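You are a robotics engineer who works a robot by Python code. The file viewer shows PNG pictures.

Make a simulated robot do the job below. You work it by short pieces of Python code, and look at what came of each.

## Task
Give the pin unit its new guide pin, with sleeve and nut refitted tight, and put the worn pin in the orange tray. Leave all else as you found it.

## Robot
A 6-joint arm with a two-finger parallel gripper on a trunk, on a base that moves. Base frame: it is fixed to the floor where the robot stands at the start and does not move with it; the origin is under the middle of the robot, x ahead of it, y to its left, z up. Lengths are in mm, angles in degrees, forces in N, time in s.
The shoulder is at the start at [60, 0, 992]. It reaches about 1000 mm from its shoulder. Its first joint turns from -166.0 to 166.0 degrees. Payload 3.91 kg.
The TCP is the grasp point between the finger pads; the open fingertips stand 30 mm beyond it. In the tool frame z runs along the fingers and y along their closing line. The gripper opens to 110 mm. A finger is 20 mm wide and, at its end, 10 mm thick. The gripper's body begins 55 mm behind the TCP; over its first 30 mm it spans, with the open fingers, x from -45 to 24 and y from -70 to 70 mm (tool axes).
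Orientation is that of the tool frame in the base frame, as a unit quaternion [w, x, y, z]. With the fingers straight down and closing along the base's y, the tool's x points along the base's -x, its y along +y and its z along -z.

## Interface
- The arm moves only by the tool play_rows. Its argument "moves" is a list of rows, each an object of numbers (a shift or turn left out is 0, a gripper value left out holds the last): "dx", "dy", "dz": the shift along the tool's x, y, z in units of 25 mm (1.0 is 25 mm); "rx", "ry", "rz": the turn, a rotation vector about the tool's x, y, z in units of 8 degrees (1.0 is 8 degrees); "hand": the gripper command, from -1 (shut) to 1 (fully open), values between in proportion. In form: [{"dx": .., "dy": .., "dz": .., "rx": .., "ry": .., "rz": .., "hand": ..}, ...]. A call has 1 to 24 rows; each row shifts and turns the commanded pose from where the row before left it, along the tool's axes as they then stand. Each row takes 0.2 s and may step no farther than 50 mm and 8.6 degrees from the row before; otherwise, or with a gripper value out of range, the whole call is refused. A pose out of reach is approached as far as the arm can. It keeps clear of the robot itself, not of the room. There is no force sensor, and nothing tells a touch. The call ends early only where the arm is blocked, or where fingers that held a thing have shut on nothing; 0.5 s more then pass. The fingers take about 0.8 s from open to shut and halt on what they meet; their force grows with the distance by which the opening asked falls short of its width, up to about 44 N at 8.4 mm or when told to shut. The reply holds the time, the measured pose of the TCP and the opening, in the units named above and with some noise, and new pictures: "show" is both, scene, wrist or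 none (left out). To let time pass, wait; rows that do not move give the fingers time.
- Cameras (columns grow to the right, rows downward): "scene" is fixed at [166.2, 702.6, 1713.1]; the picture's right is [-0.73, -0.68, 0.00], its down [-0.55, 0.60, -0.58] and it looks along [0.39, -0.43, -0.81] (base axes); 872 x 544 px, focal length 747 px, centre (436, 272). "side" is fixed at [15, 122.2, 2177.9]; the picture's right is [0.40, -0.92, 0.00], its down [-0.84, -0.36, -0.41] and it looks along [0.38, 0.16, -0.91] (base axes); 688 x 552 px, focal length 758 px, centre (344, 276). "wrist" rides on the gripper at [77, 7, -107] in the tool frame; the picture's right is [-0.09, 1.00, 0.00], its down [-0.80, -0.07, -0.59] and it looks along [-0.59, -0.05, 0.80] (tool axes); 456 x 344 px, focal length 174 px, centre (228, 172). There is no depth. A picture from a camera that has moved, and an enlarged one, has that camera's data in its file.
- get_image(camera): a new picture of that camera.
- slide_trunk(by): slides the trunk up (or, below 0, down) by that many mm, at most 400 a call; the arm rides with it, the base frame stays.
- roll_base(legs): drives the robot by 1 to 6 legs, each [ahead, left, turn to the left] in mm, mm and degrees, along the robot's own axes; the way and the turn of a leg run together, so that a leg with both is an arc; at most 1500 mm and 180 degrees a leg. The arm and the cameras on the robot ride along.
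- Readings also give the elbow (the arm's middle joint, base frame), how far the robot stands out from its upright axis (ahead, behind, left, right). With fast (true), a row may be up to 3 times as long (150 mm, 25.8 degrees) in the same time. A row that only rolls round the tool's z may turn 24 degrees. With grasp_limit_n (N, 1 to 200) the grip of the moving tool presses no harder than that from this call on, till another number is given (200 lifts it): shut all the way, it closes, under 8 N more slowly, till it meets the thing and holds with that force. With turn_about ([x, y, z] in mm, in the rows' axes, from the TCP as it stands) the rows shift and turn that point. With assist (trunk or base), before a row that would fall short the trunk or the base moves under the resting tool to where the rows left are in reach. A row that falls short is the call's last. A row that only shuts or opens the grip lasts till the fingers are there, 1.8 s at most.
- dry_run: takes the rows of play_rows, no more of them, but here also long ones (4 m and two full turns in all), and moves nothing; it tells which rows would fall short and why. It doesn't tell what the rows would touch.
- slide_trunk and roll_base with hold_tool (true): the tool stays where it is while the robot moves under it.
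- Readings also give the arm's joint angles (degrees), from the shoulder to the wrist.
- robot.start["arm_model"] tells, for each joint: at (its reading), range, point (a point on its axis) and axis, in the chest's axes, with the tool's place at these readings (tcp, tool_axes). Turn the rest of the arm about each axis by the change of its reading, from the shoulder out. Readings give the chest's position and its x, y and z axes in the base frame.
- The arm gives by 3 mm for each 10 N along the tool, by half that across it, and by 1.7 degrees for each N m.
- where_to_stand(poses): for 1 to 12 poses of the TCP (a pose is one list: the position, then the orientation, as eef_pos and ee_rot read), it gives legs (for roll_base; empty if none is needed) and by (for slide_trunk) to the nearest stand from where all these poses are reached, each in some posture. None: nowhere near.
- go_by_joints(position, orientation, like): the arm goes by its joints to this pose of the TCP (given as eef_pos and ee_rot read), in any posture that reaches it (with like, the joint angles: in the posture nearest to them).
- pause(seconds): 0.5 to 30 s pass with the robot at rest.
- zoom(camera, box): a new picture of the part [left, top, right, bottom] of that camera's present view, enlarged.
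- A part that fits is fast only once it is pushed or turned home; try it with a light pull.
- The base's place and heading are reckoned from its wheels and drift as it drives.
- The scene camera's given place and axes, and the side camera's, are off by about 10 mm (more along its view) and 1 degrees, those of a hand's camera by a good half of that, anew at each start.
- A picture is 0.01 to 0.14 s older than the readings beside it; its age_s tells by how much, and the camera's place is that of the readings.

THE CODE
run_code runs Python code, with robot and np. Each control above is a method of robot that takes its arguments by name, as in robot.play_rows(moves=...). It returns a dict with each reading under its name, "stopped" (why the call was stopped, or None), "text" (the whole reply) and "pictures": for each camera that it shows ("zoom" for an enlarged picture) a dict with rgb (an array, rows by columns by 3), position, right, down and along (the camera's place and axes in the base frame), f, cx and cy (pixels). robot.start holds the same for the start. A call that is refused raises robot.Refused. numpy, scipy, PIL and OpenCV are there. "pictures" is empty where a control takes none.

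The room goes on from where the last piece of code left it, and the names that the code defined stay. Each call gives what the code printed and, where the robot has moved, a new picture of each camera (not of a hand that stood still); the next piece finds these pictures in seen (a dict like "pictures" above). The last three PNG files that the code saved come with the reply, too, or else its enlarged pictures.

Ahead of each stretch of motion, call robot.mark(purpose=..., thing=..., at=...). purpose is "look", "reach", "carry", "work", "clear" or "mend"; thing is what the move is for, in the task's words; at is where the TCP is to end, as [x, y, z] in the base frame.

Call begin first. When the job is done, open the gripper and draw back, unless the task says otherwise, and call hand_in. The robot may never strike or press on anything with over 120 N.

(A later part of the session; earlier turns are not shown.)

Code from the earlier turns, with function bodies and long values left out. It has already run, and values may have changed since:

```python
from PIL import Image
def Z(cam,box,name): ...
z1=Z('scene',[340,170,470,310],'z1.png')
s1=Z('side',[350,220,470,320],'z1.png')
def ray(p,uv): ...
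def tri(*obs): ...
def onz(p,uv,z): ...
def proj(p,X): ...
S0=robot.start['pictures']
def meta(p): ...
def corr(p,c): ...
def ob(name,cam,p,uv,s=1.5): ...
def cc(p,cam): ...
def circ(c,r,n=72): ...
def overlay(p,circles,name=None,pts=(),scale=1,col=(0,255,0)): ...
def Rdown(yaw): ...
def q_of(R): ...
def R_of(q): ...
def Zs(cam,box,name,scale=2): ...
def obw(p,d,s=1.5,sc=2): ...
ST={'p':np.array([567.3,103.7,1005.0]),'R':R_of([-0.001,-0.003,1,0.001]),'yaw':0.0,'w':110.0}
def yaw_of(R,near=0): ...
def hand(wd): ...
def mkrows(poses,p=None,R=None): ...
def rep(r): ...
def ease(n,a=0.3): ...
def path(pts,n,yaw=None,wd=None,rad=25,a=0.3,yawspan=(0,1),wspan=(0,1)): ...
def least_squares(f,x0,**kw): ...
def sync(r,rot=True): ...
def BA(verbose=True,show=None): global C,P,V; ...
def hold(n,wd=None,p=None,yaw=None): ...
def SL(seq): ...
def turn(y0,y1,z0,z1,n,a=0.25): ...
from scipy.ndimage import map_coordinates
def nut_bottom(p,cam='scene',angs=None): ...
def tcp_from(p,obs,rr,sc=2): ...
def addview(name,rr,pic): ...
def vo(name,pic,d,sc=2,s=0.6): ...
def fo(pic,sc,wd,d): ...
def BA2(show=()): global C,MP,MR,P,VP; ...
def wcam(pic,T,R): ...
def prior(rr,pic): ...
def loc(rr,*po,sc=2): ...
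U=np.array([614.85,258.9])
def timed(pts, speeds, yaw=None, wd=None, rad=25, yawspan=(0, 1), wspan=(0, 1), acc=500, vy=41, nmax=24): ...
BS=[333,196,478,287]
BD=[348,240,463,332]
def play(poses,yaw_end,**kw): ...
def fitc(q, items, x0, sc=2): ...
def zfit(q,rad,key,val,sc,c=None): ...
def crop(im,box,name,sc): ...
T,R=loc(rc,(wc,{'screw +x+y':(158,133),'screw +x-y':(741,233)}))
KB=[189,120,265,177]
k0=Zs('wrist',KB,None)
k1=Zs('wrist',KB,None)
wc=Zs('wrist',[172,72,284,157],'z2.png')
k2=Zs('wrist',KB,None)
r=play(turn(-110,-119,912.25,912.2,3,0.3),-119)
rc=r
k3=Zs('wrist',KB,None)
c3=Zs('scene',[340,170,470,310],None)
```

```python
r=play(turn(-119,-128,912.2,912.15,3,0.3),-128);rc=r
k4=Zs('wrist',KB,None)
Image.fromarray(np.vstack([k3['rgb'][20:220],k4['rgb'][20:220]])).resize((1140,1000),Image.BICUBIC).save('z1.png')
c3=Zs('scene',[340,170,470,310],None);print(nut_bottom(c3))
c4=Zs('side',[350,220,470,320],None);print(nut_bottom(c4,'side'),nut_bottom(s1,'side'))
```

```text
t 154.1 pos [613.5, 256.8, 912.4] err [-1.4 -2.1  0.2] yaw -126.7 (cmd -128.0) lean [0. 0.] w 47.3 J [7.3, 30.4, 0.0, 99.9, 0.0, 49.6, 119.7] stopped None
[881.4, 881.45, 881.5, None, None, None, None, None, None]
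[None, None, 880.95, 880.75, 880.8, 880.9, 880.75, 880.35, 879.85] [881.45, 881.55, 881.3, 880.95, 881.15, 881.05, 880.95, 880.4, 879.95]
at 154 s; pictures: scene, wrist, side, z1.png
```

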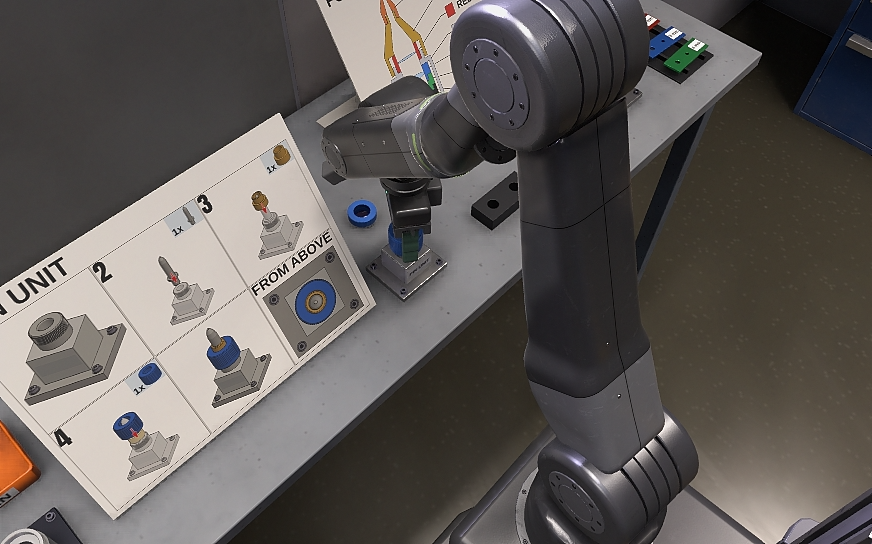

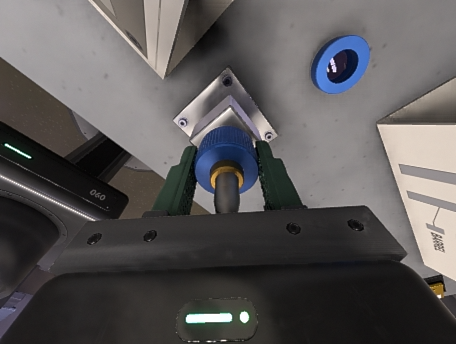

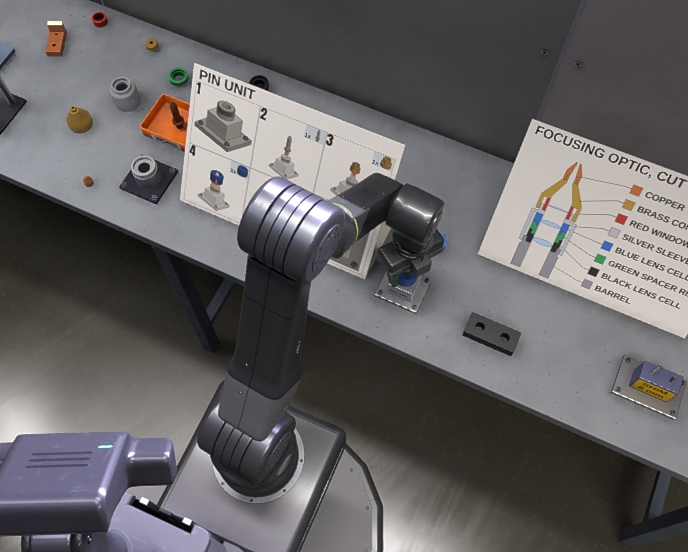

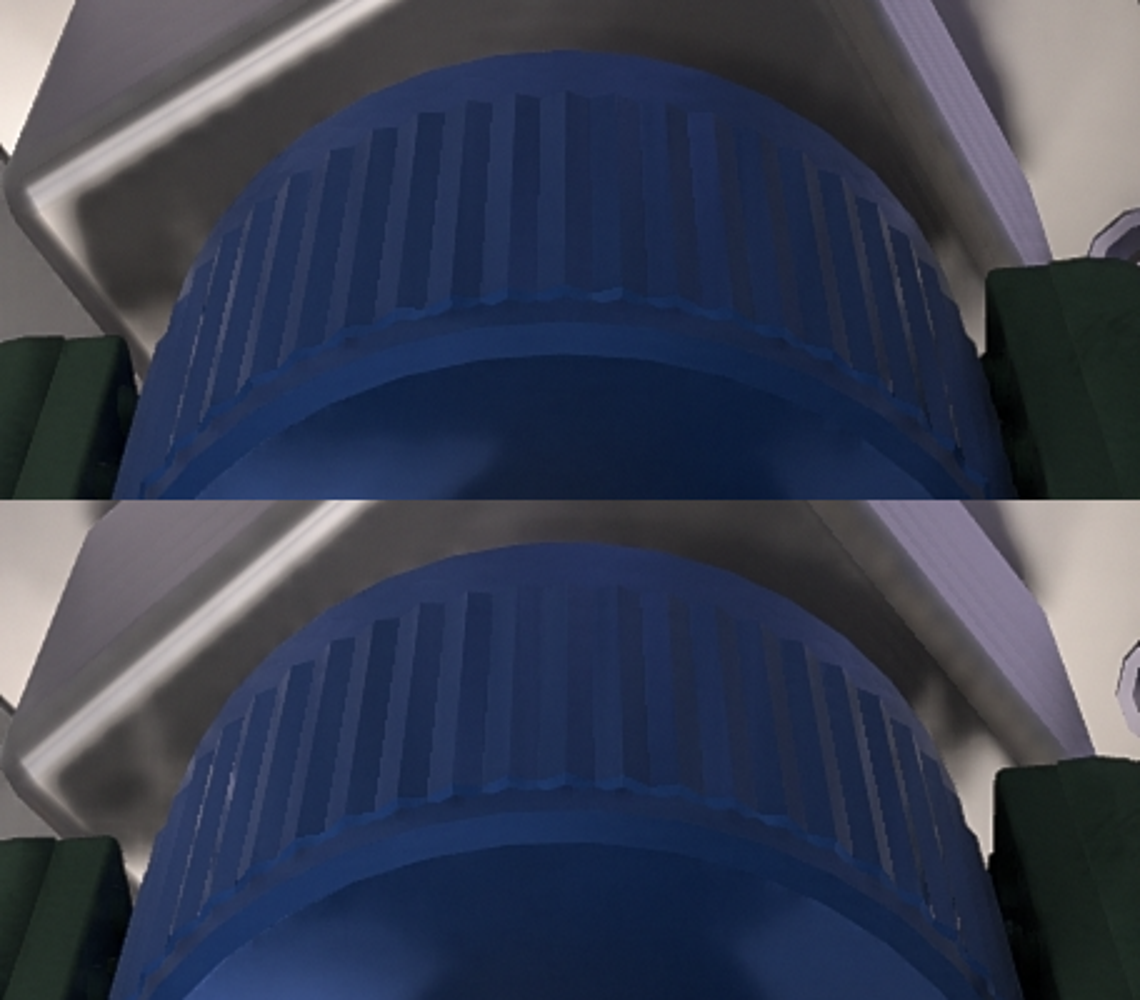

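```python
a0=Zs('scene',BS,None);b0=Zs('side',BD,None)
r=play(turn(-128,-136.5,912.15,912.15,3,0.3),-136.5);rc=r
k5=Zs('wrist',KB,None);a1=Zs('scene',BS,None);b1=Zs('side',BD,None)
Image.fromarray(np.vstack([k4['rgb'][20:220],k5['rgb'][20:220]])).resize((1140,1000),Image.BICUBIC).save('z1.png')
def unwrap(q,a_from,a_to,zs=np.arange(890,906,0.5),rad=24):
    A=np.radians(np.arange(a_from,a_to,0.1));im=q['rgb'].astype(float).sum(2);out=[]
    for z in zs:
        X=np.stack([U[0]+rad*np.cos(A),U[1]+rad*np.sin(A),0*A+z],1)-q['position'];zz=X@q['along']
        out.append(map_coordinates(im,[q['cy']+q['f']*(X@q['down'])/zz-.5,q['cx']+q['f']*(X@q['right'])/zz-.5],order=1))
    return np.array(out)
from scipy.ndimage import gaussian_filter1d
def strip(u):
    v=u-gaussian_filter1d(u,40,axis=1);return np.clip(128+v*45/v.std(),0,255).astype(np.uint8).repeat(3,0)
S=[unwrap(cc(p,'side'),175,245) for p in (s1,b0,b1)]
Image.fromarray(np.vstack([strip(u) for u in S])).resize((1050,600)).save('z2.png')
Image.fromarray(np.hstack([b0['rgb'][100:340,230:470],b1['rgb'][100:340,230:470]])).resize((1200,600),Image.BICUBIC).save('z3.png')
```

```text
t 155.0 pos [613.3, 256.7, 912.4] err [-1.6 -2.2  0.2] yaw -135.6 (cmd -136.5) lean [-0.06 -0.15] w 47.2 J [7.4, 30.4, 0.0, 99.9, -0.1, 49.7, 128.6] stopped None
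at 155 s; pictures: scene, wrist, side, z1.png, z2.png, z3.png
```

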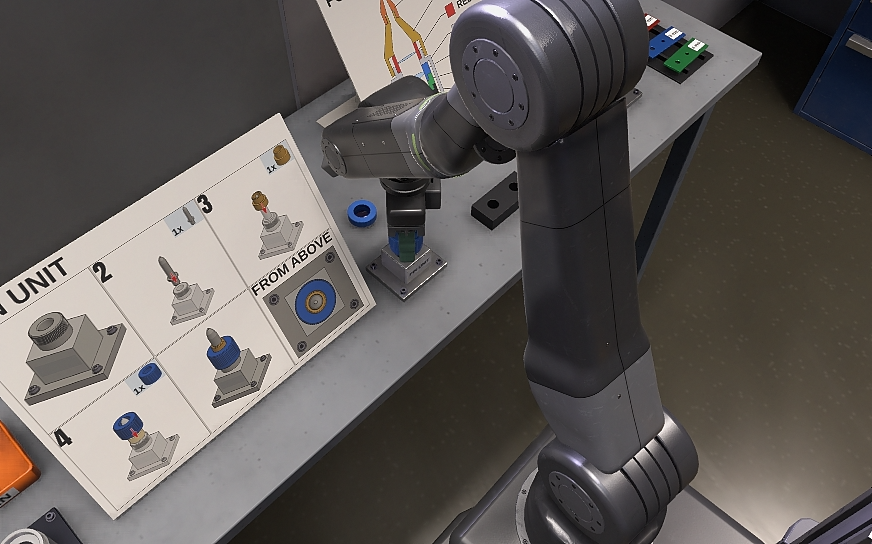

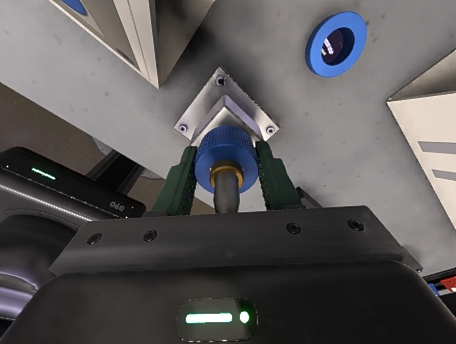

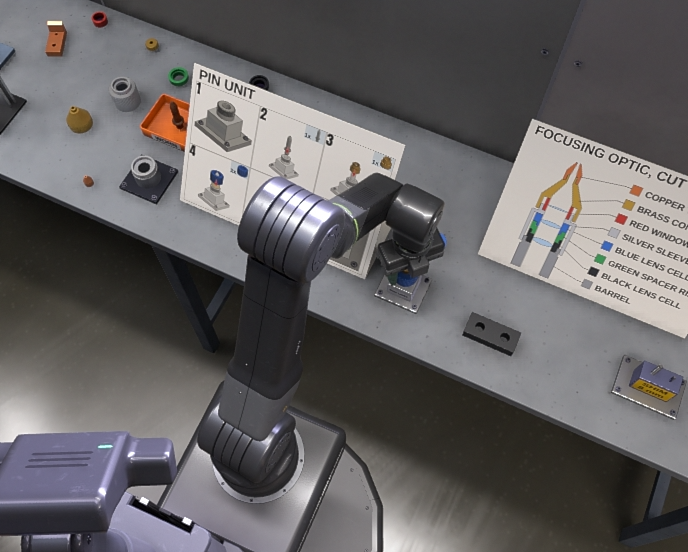

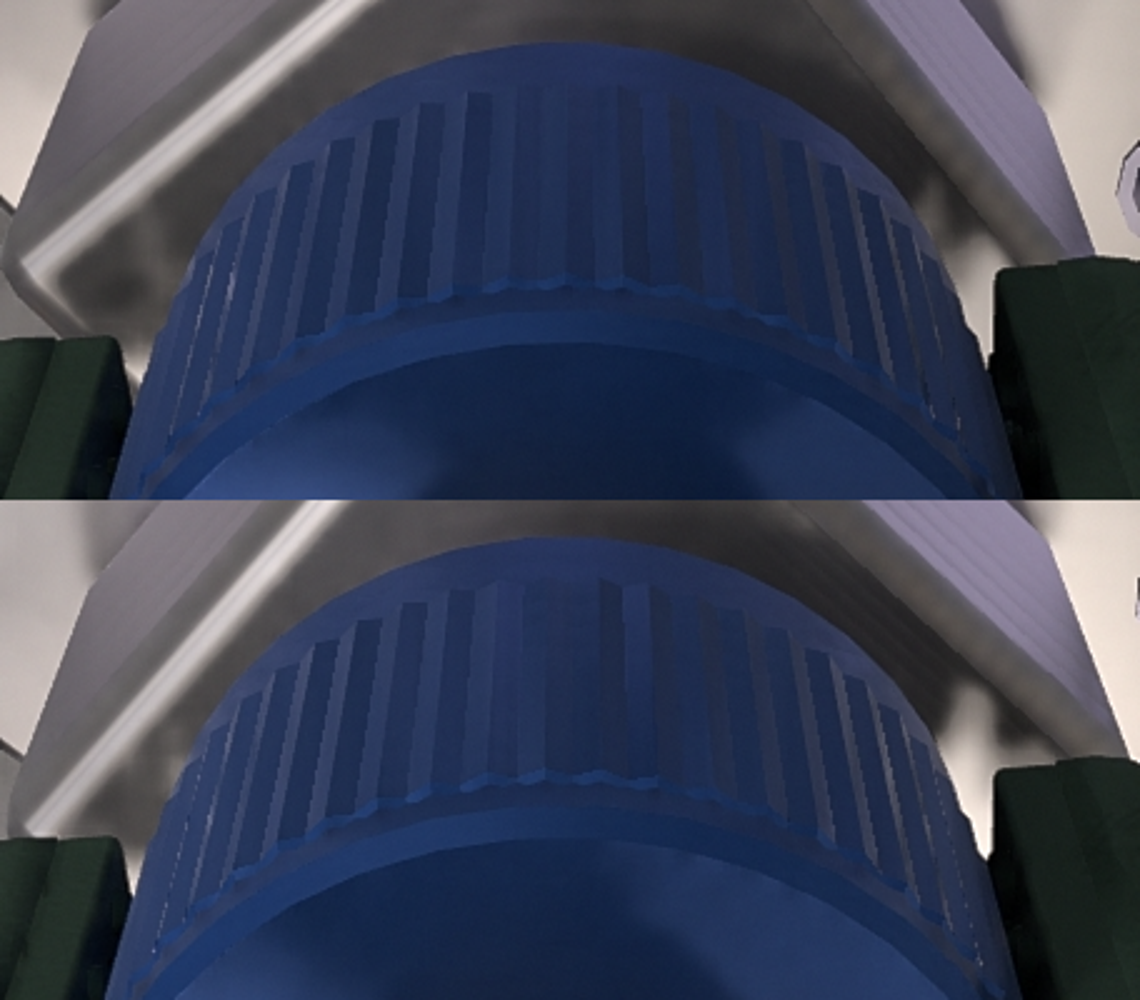

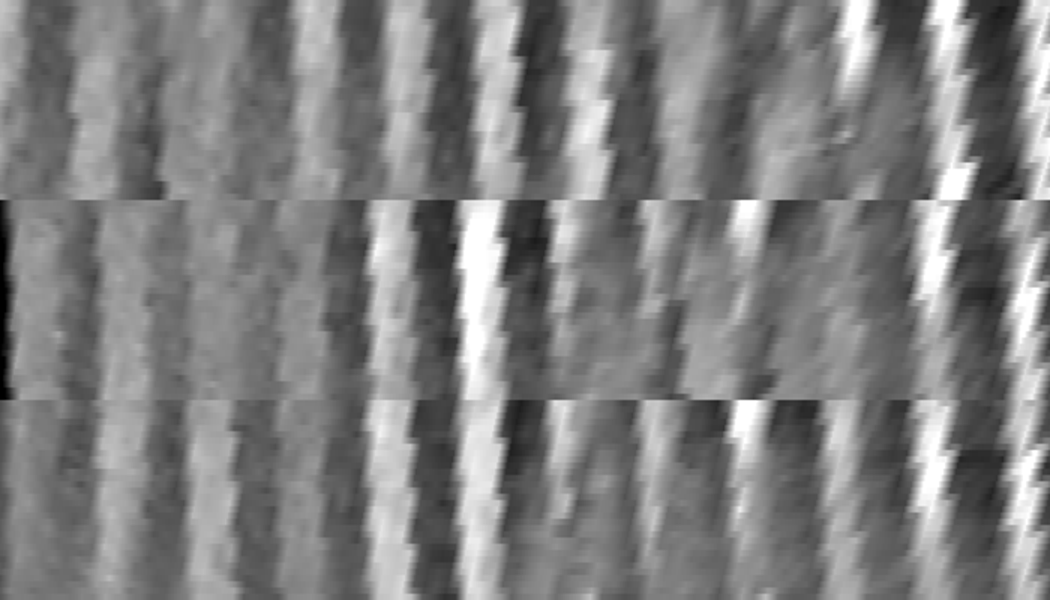

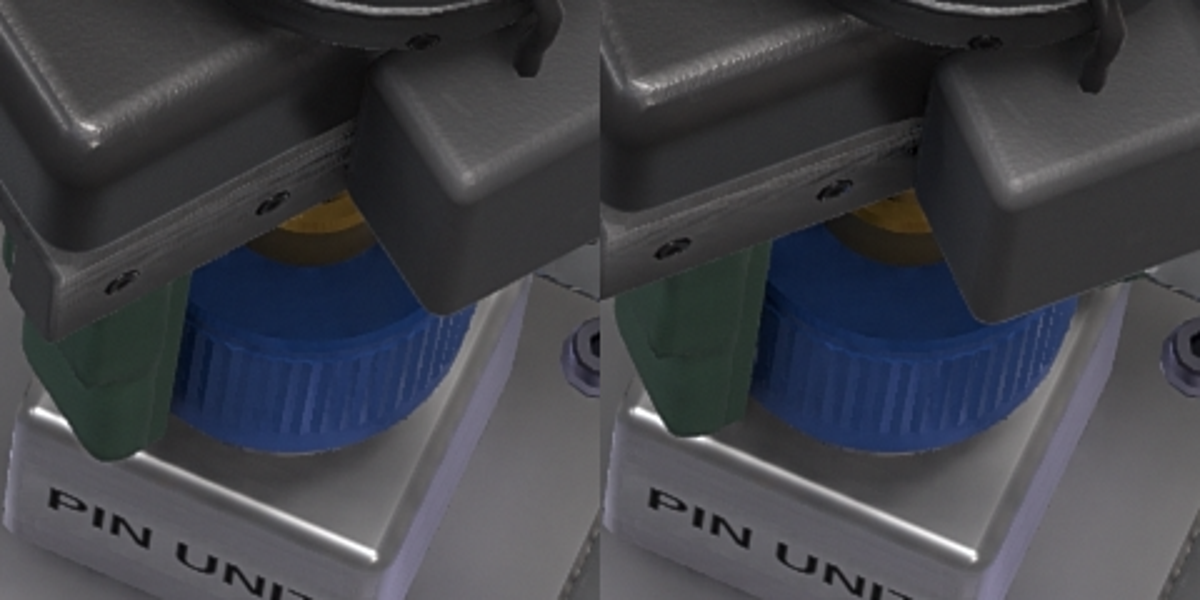

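```python
robot.mark(purpose='clear',thing='nut',at=[560,190,1060])
r=play(hold(1,75),-136.5)
ps,y=timed([[*U,1030],[560,190,1060]],[130,150],wd=110,rad=30,wspan=(0.4,1))
r=play(ps,y)
c3=Zs('scene',[340,170,470,310],None);print(nut_bottom(c3),nut_bottom(z1))
Image.fromarray(np.hstack([z1['rgb'][100:530,270:620],c3['rgb'][100:530,270:620]])).resize((1260,774),Image.BICUBIC).save('z1.png')
t3=Zs('side',[80,50,260,210],'z2.png',1.3)
sc1=robot.get_image(camera='scene')['pictures']['scene']['rgb'];sd1=robot.get_image(camera='side')['pictures']['side']['rgb']
d1=np.abs(sc1.astype(int)-S0['scene']['rgb']).clip(0,85)*3;d2=np.abs(sd1.astype(int)-S0['side']['rgb']).clip(0,85)*3
Image.fromarray(np.hstack([d1,d2[:544]]).astype(np.uint8)).save('z3.png')
```

```text
t 155.8 pos [615.5, 257.4, 911.1] err [ 0.6 -1.5 -1. ] yaw -136.6 (cmd -136.5) lean [-0.11 -0.04] w 74.8 J [7.3, 30.5, 0.0, 99.7, -0.1, 49.8, 129.7] stopped None
rows 9 length 204
t 158.1 pos [561.6, 189.5, 1060.1] err [ 1.6 -0.5  0.1] yaw -136.6 (cmd -136.5) lean [0. 0.] w 110.1 J [18.4, 14.9, 0.0, 92.4, 0.0, 72.8, 118.5] stopped None
[881.35, 881.35, 881.5, 881.55, 881.45, 881.45, 881.6, 881.65, 881.6] [881.4, 881.5, 881.6, 881.7, 881.6, 881.6, 881.65, 881.65, 881.65]
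at 158 s; pictures: scene, wrist, side, z1.png, z2.png, z3.png
```

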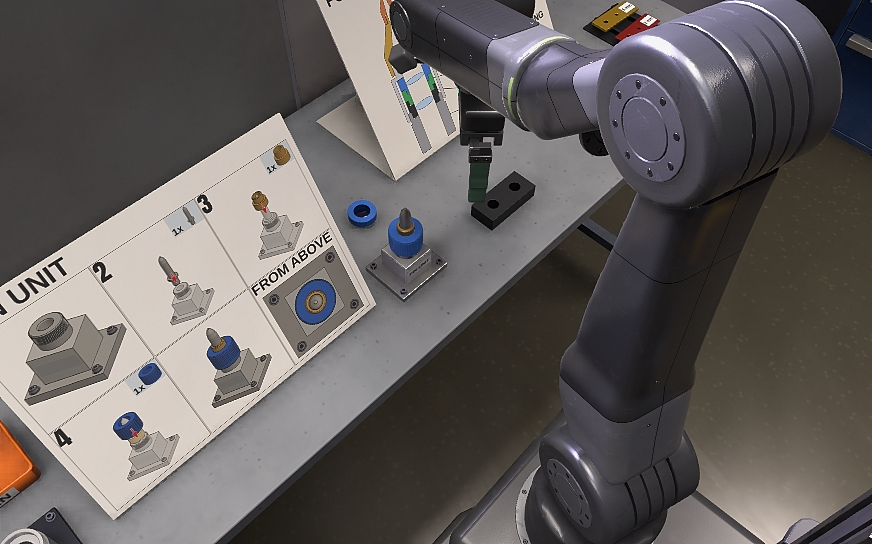

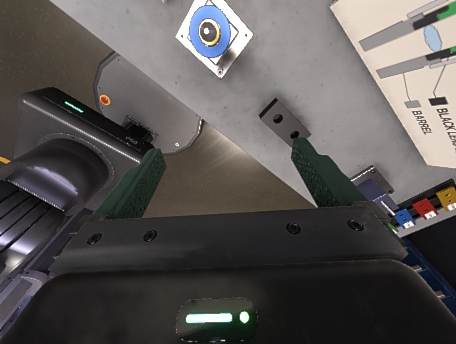

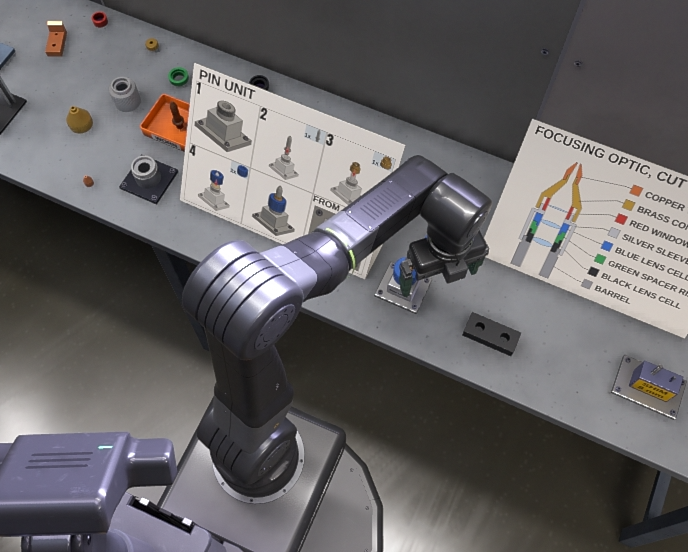

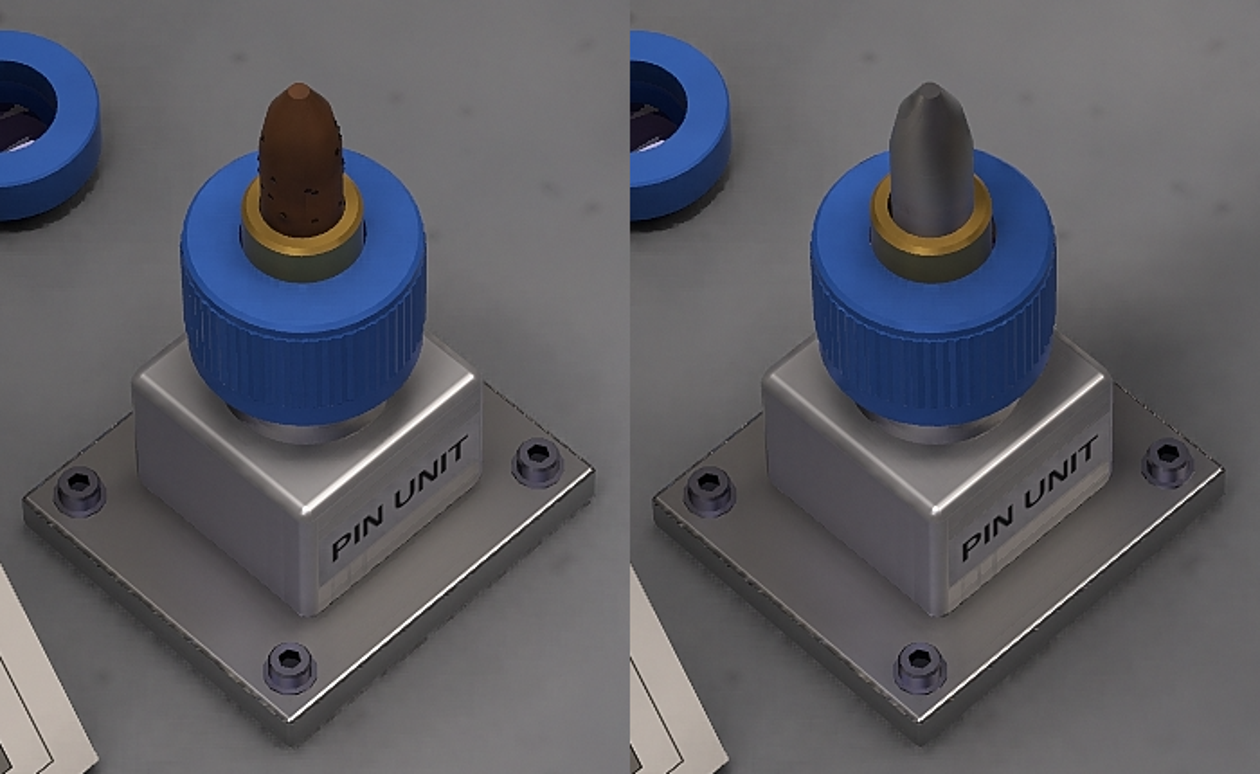

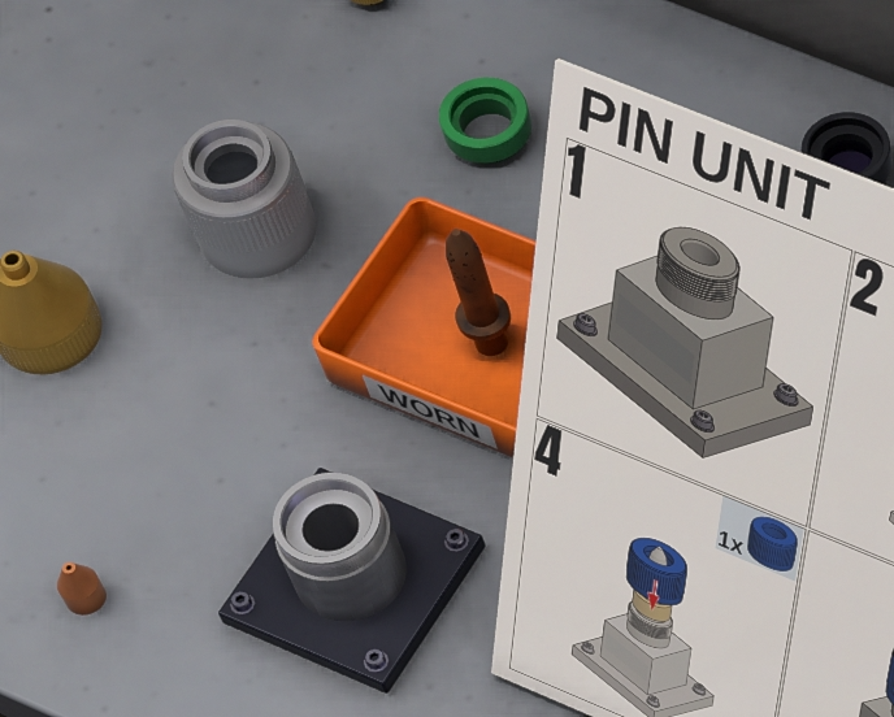

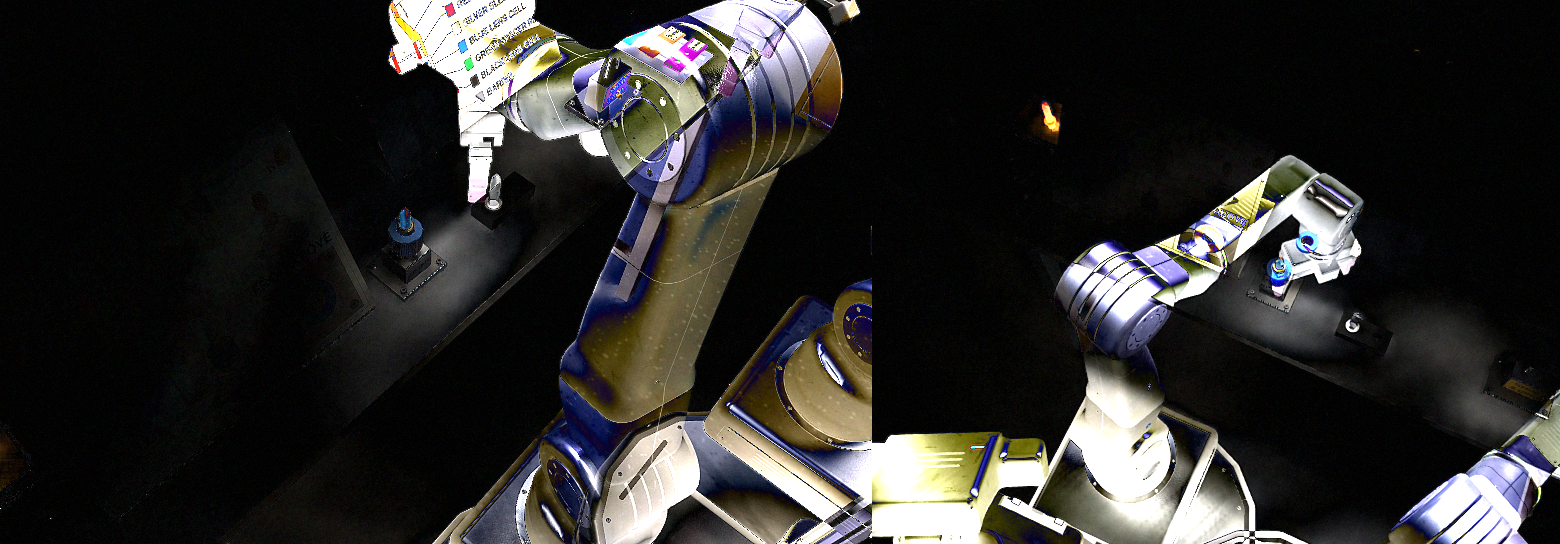

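Request:
hand_in()

```text
Handed in.
```

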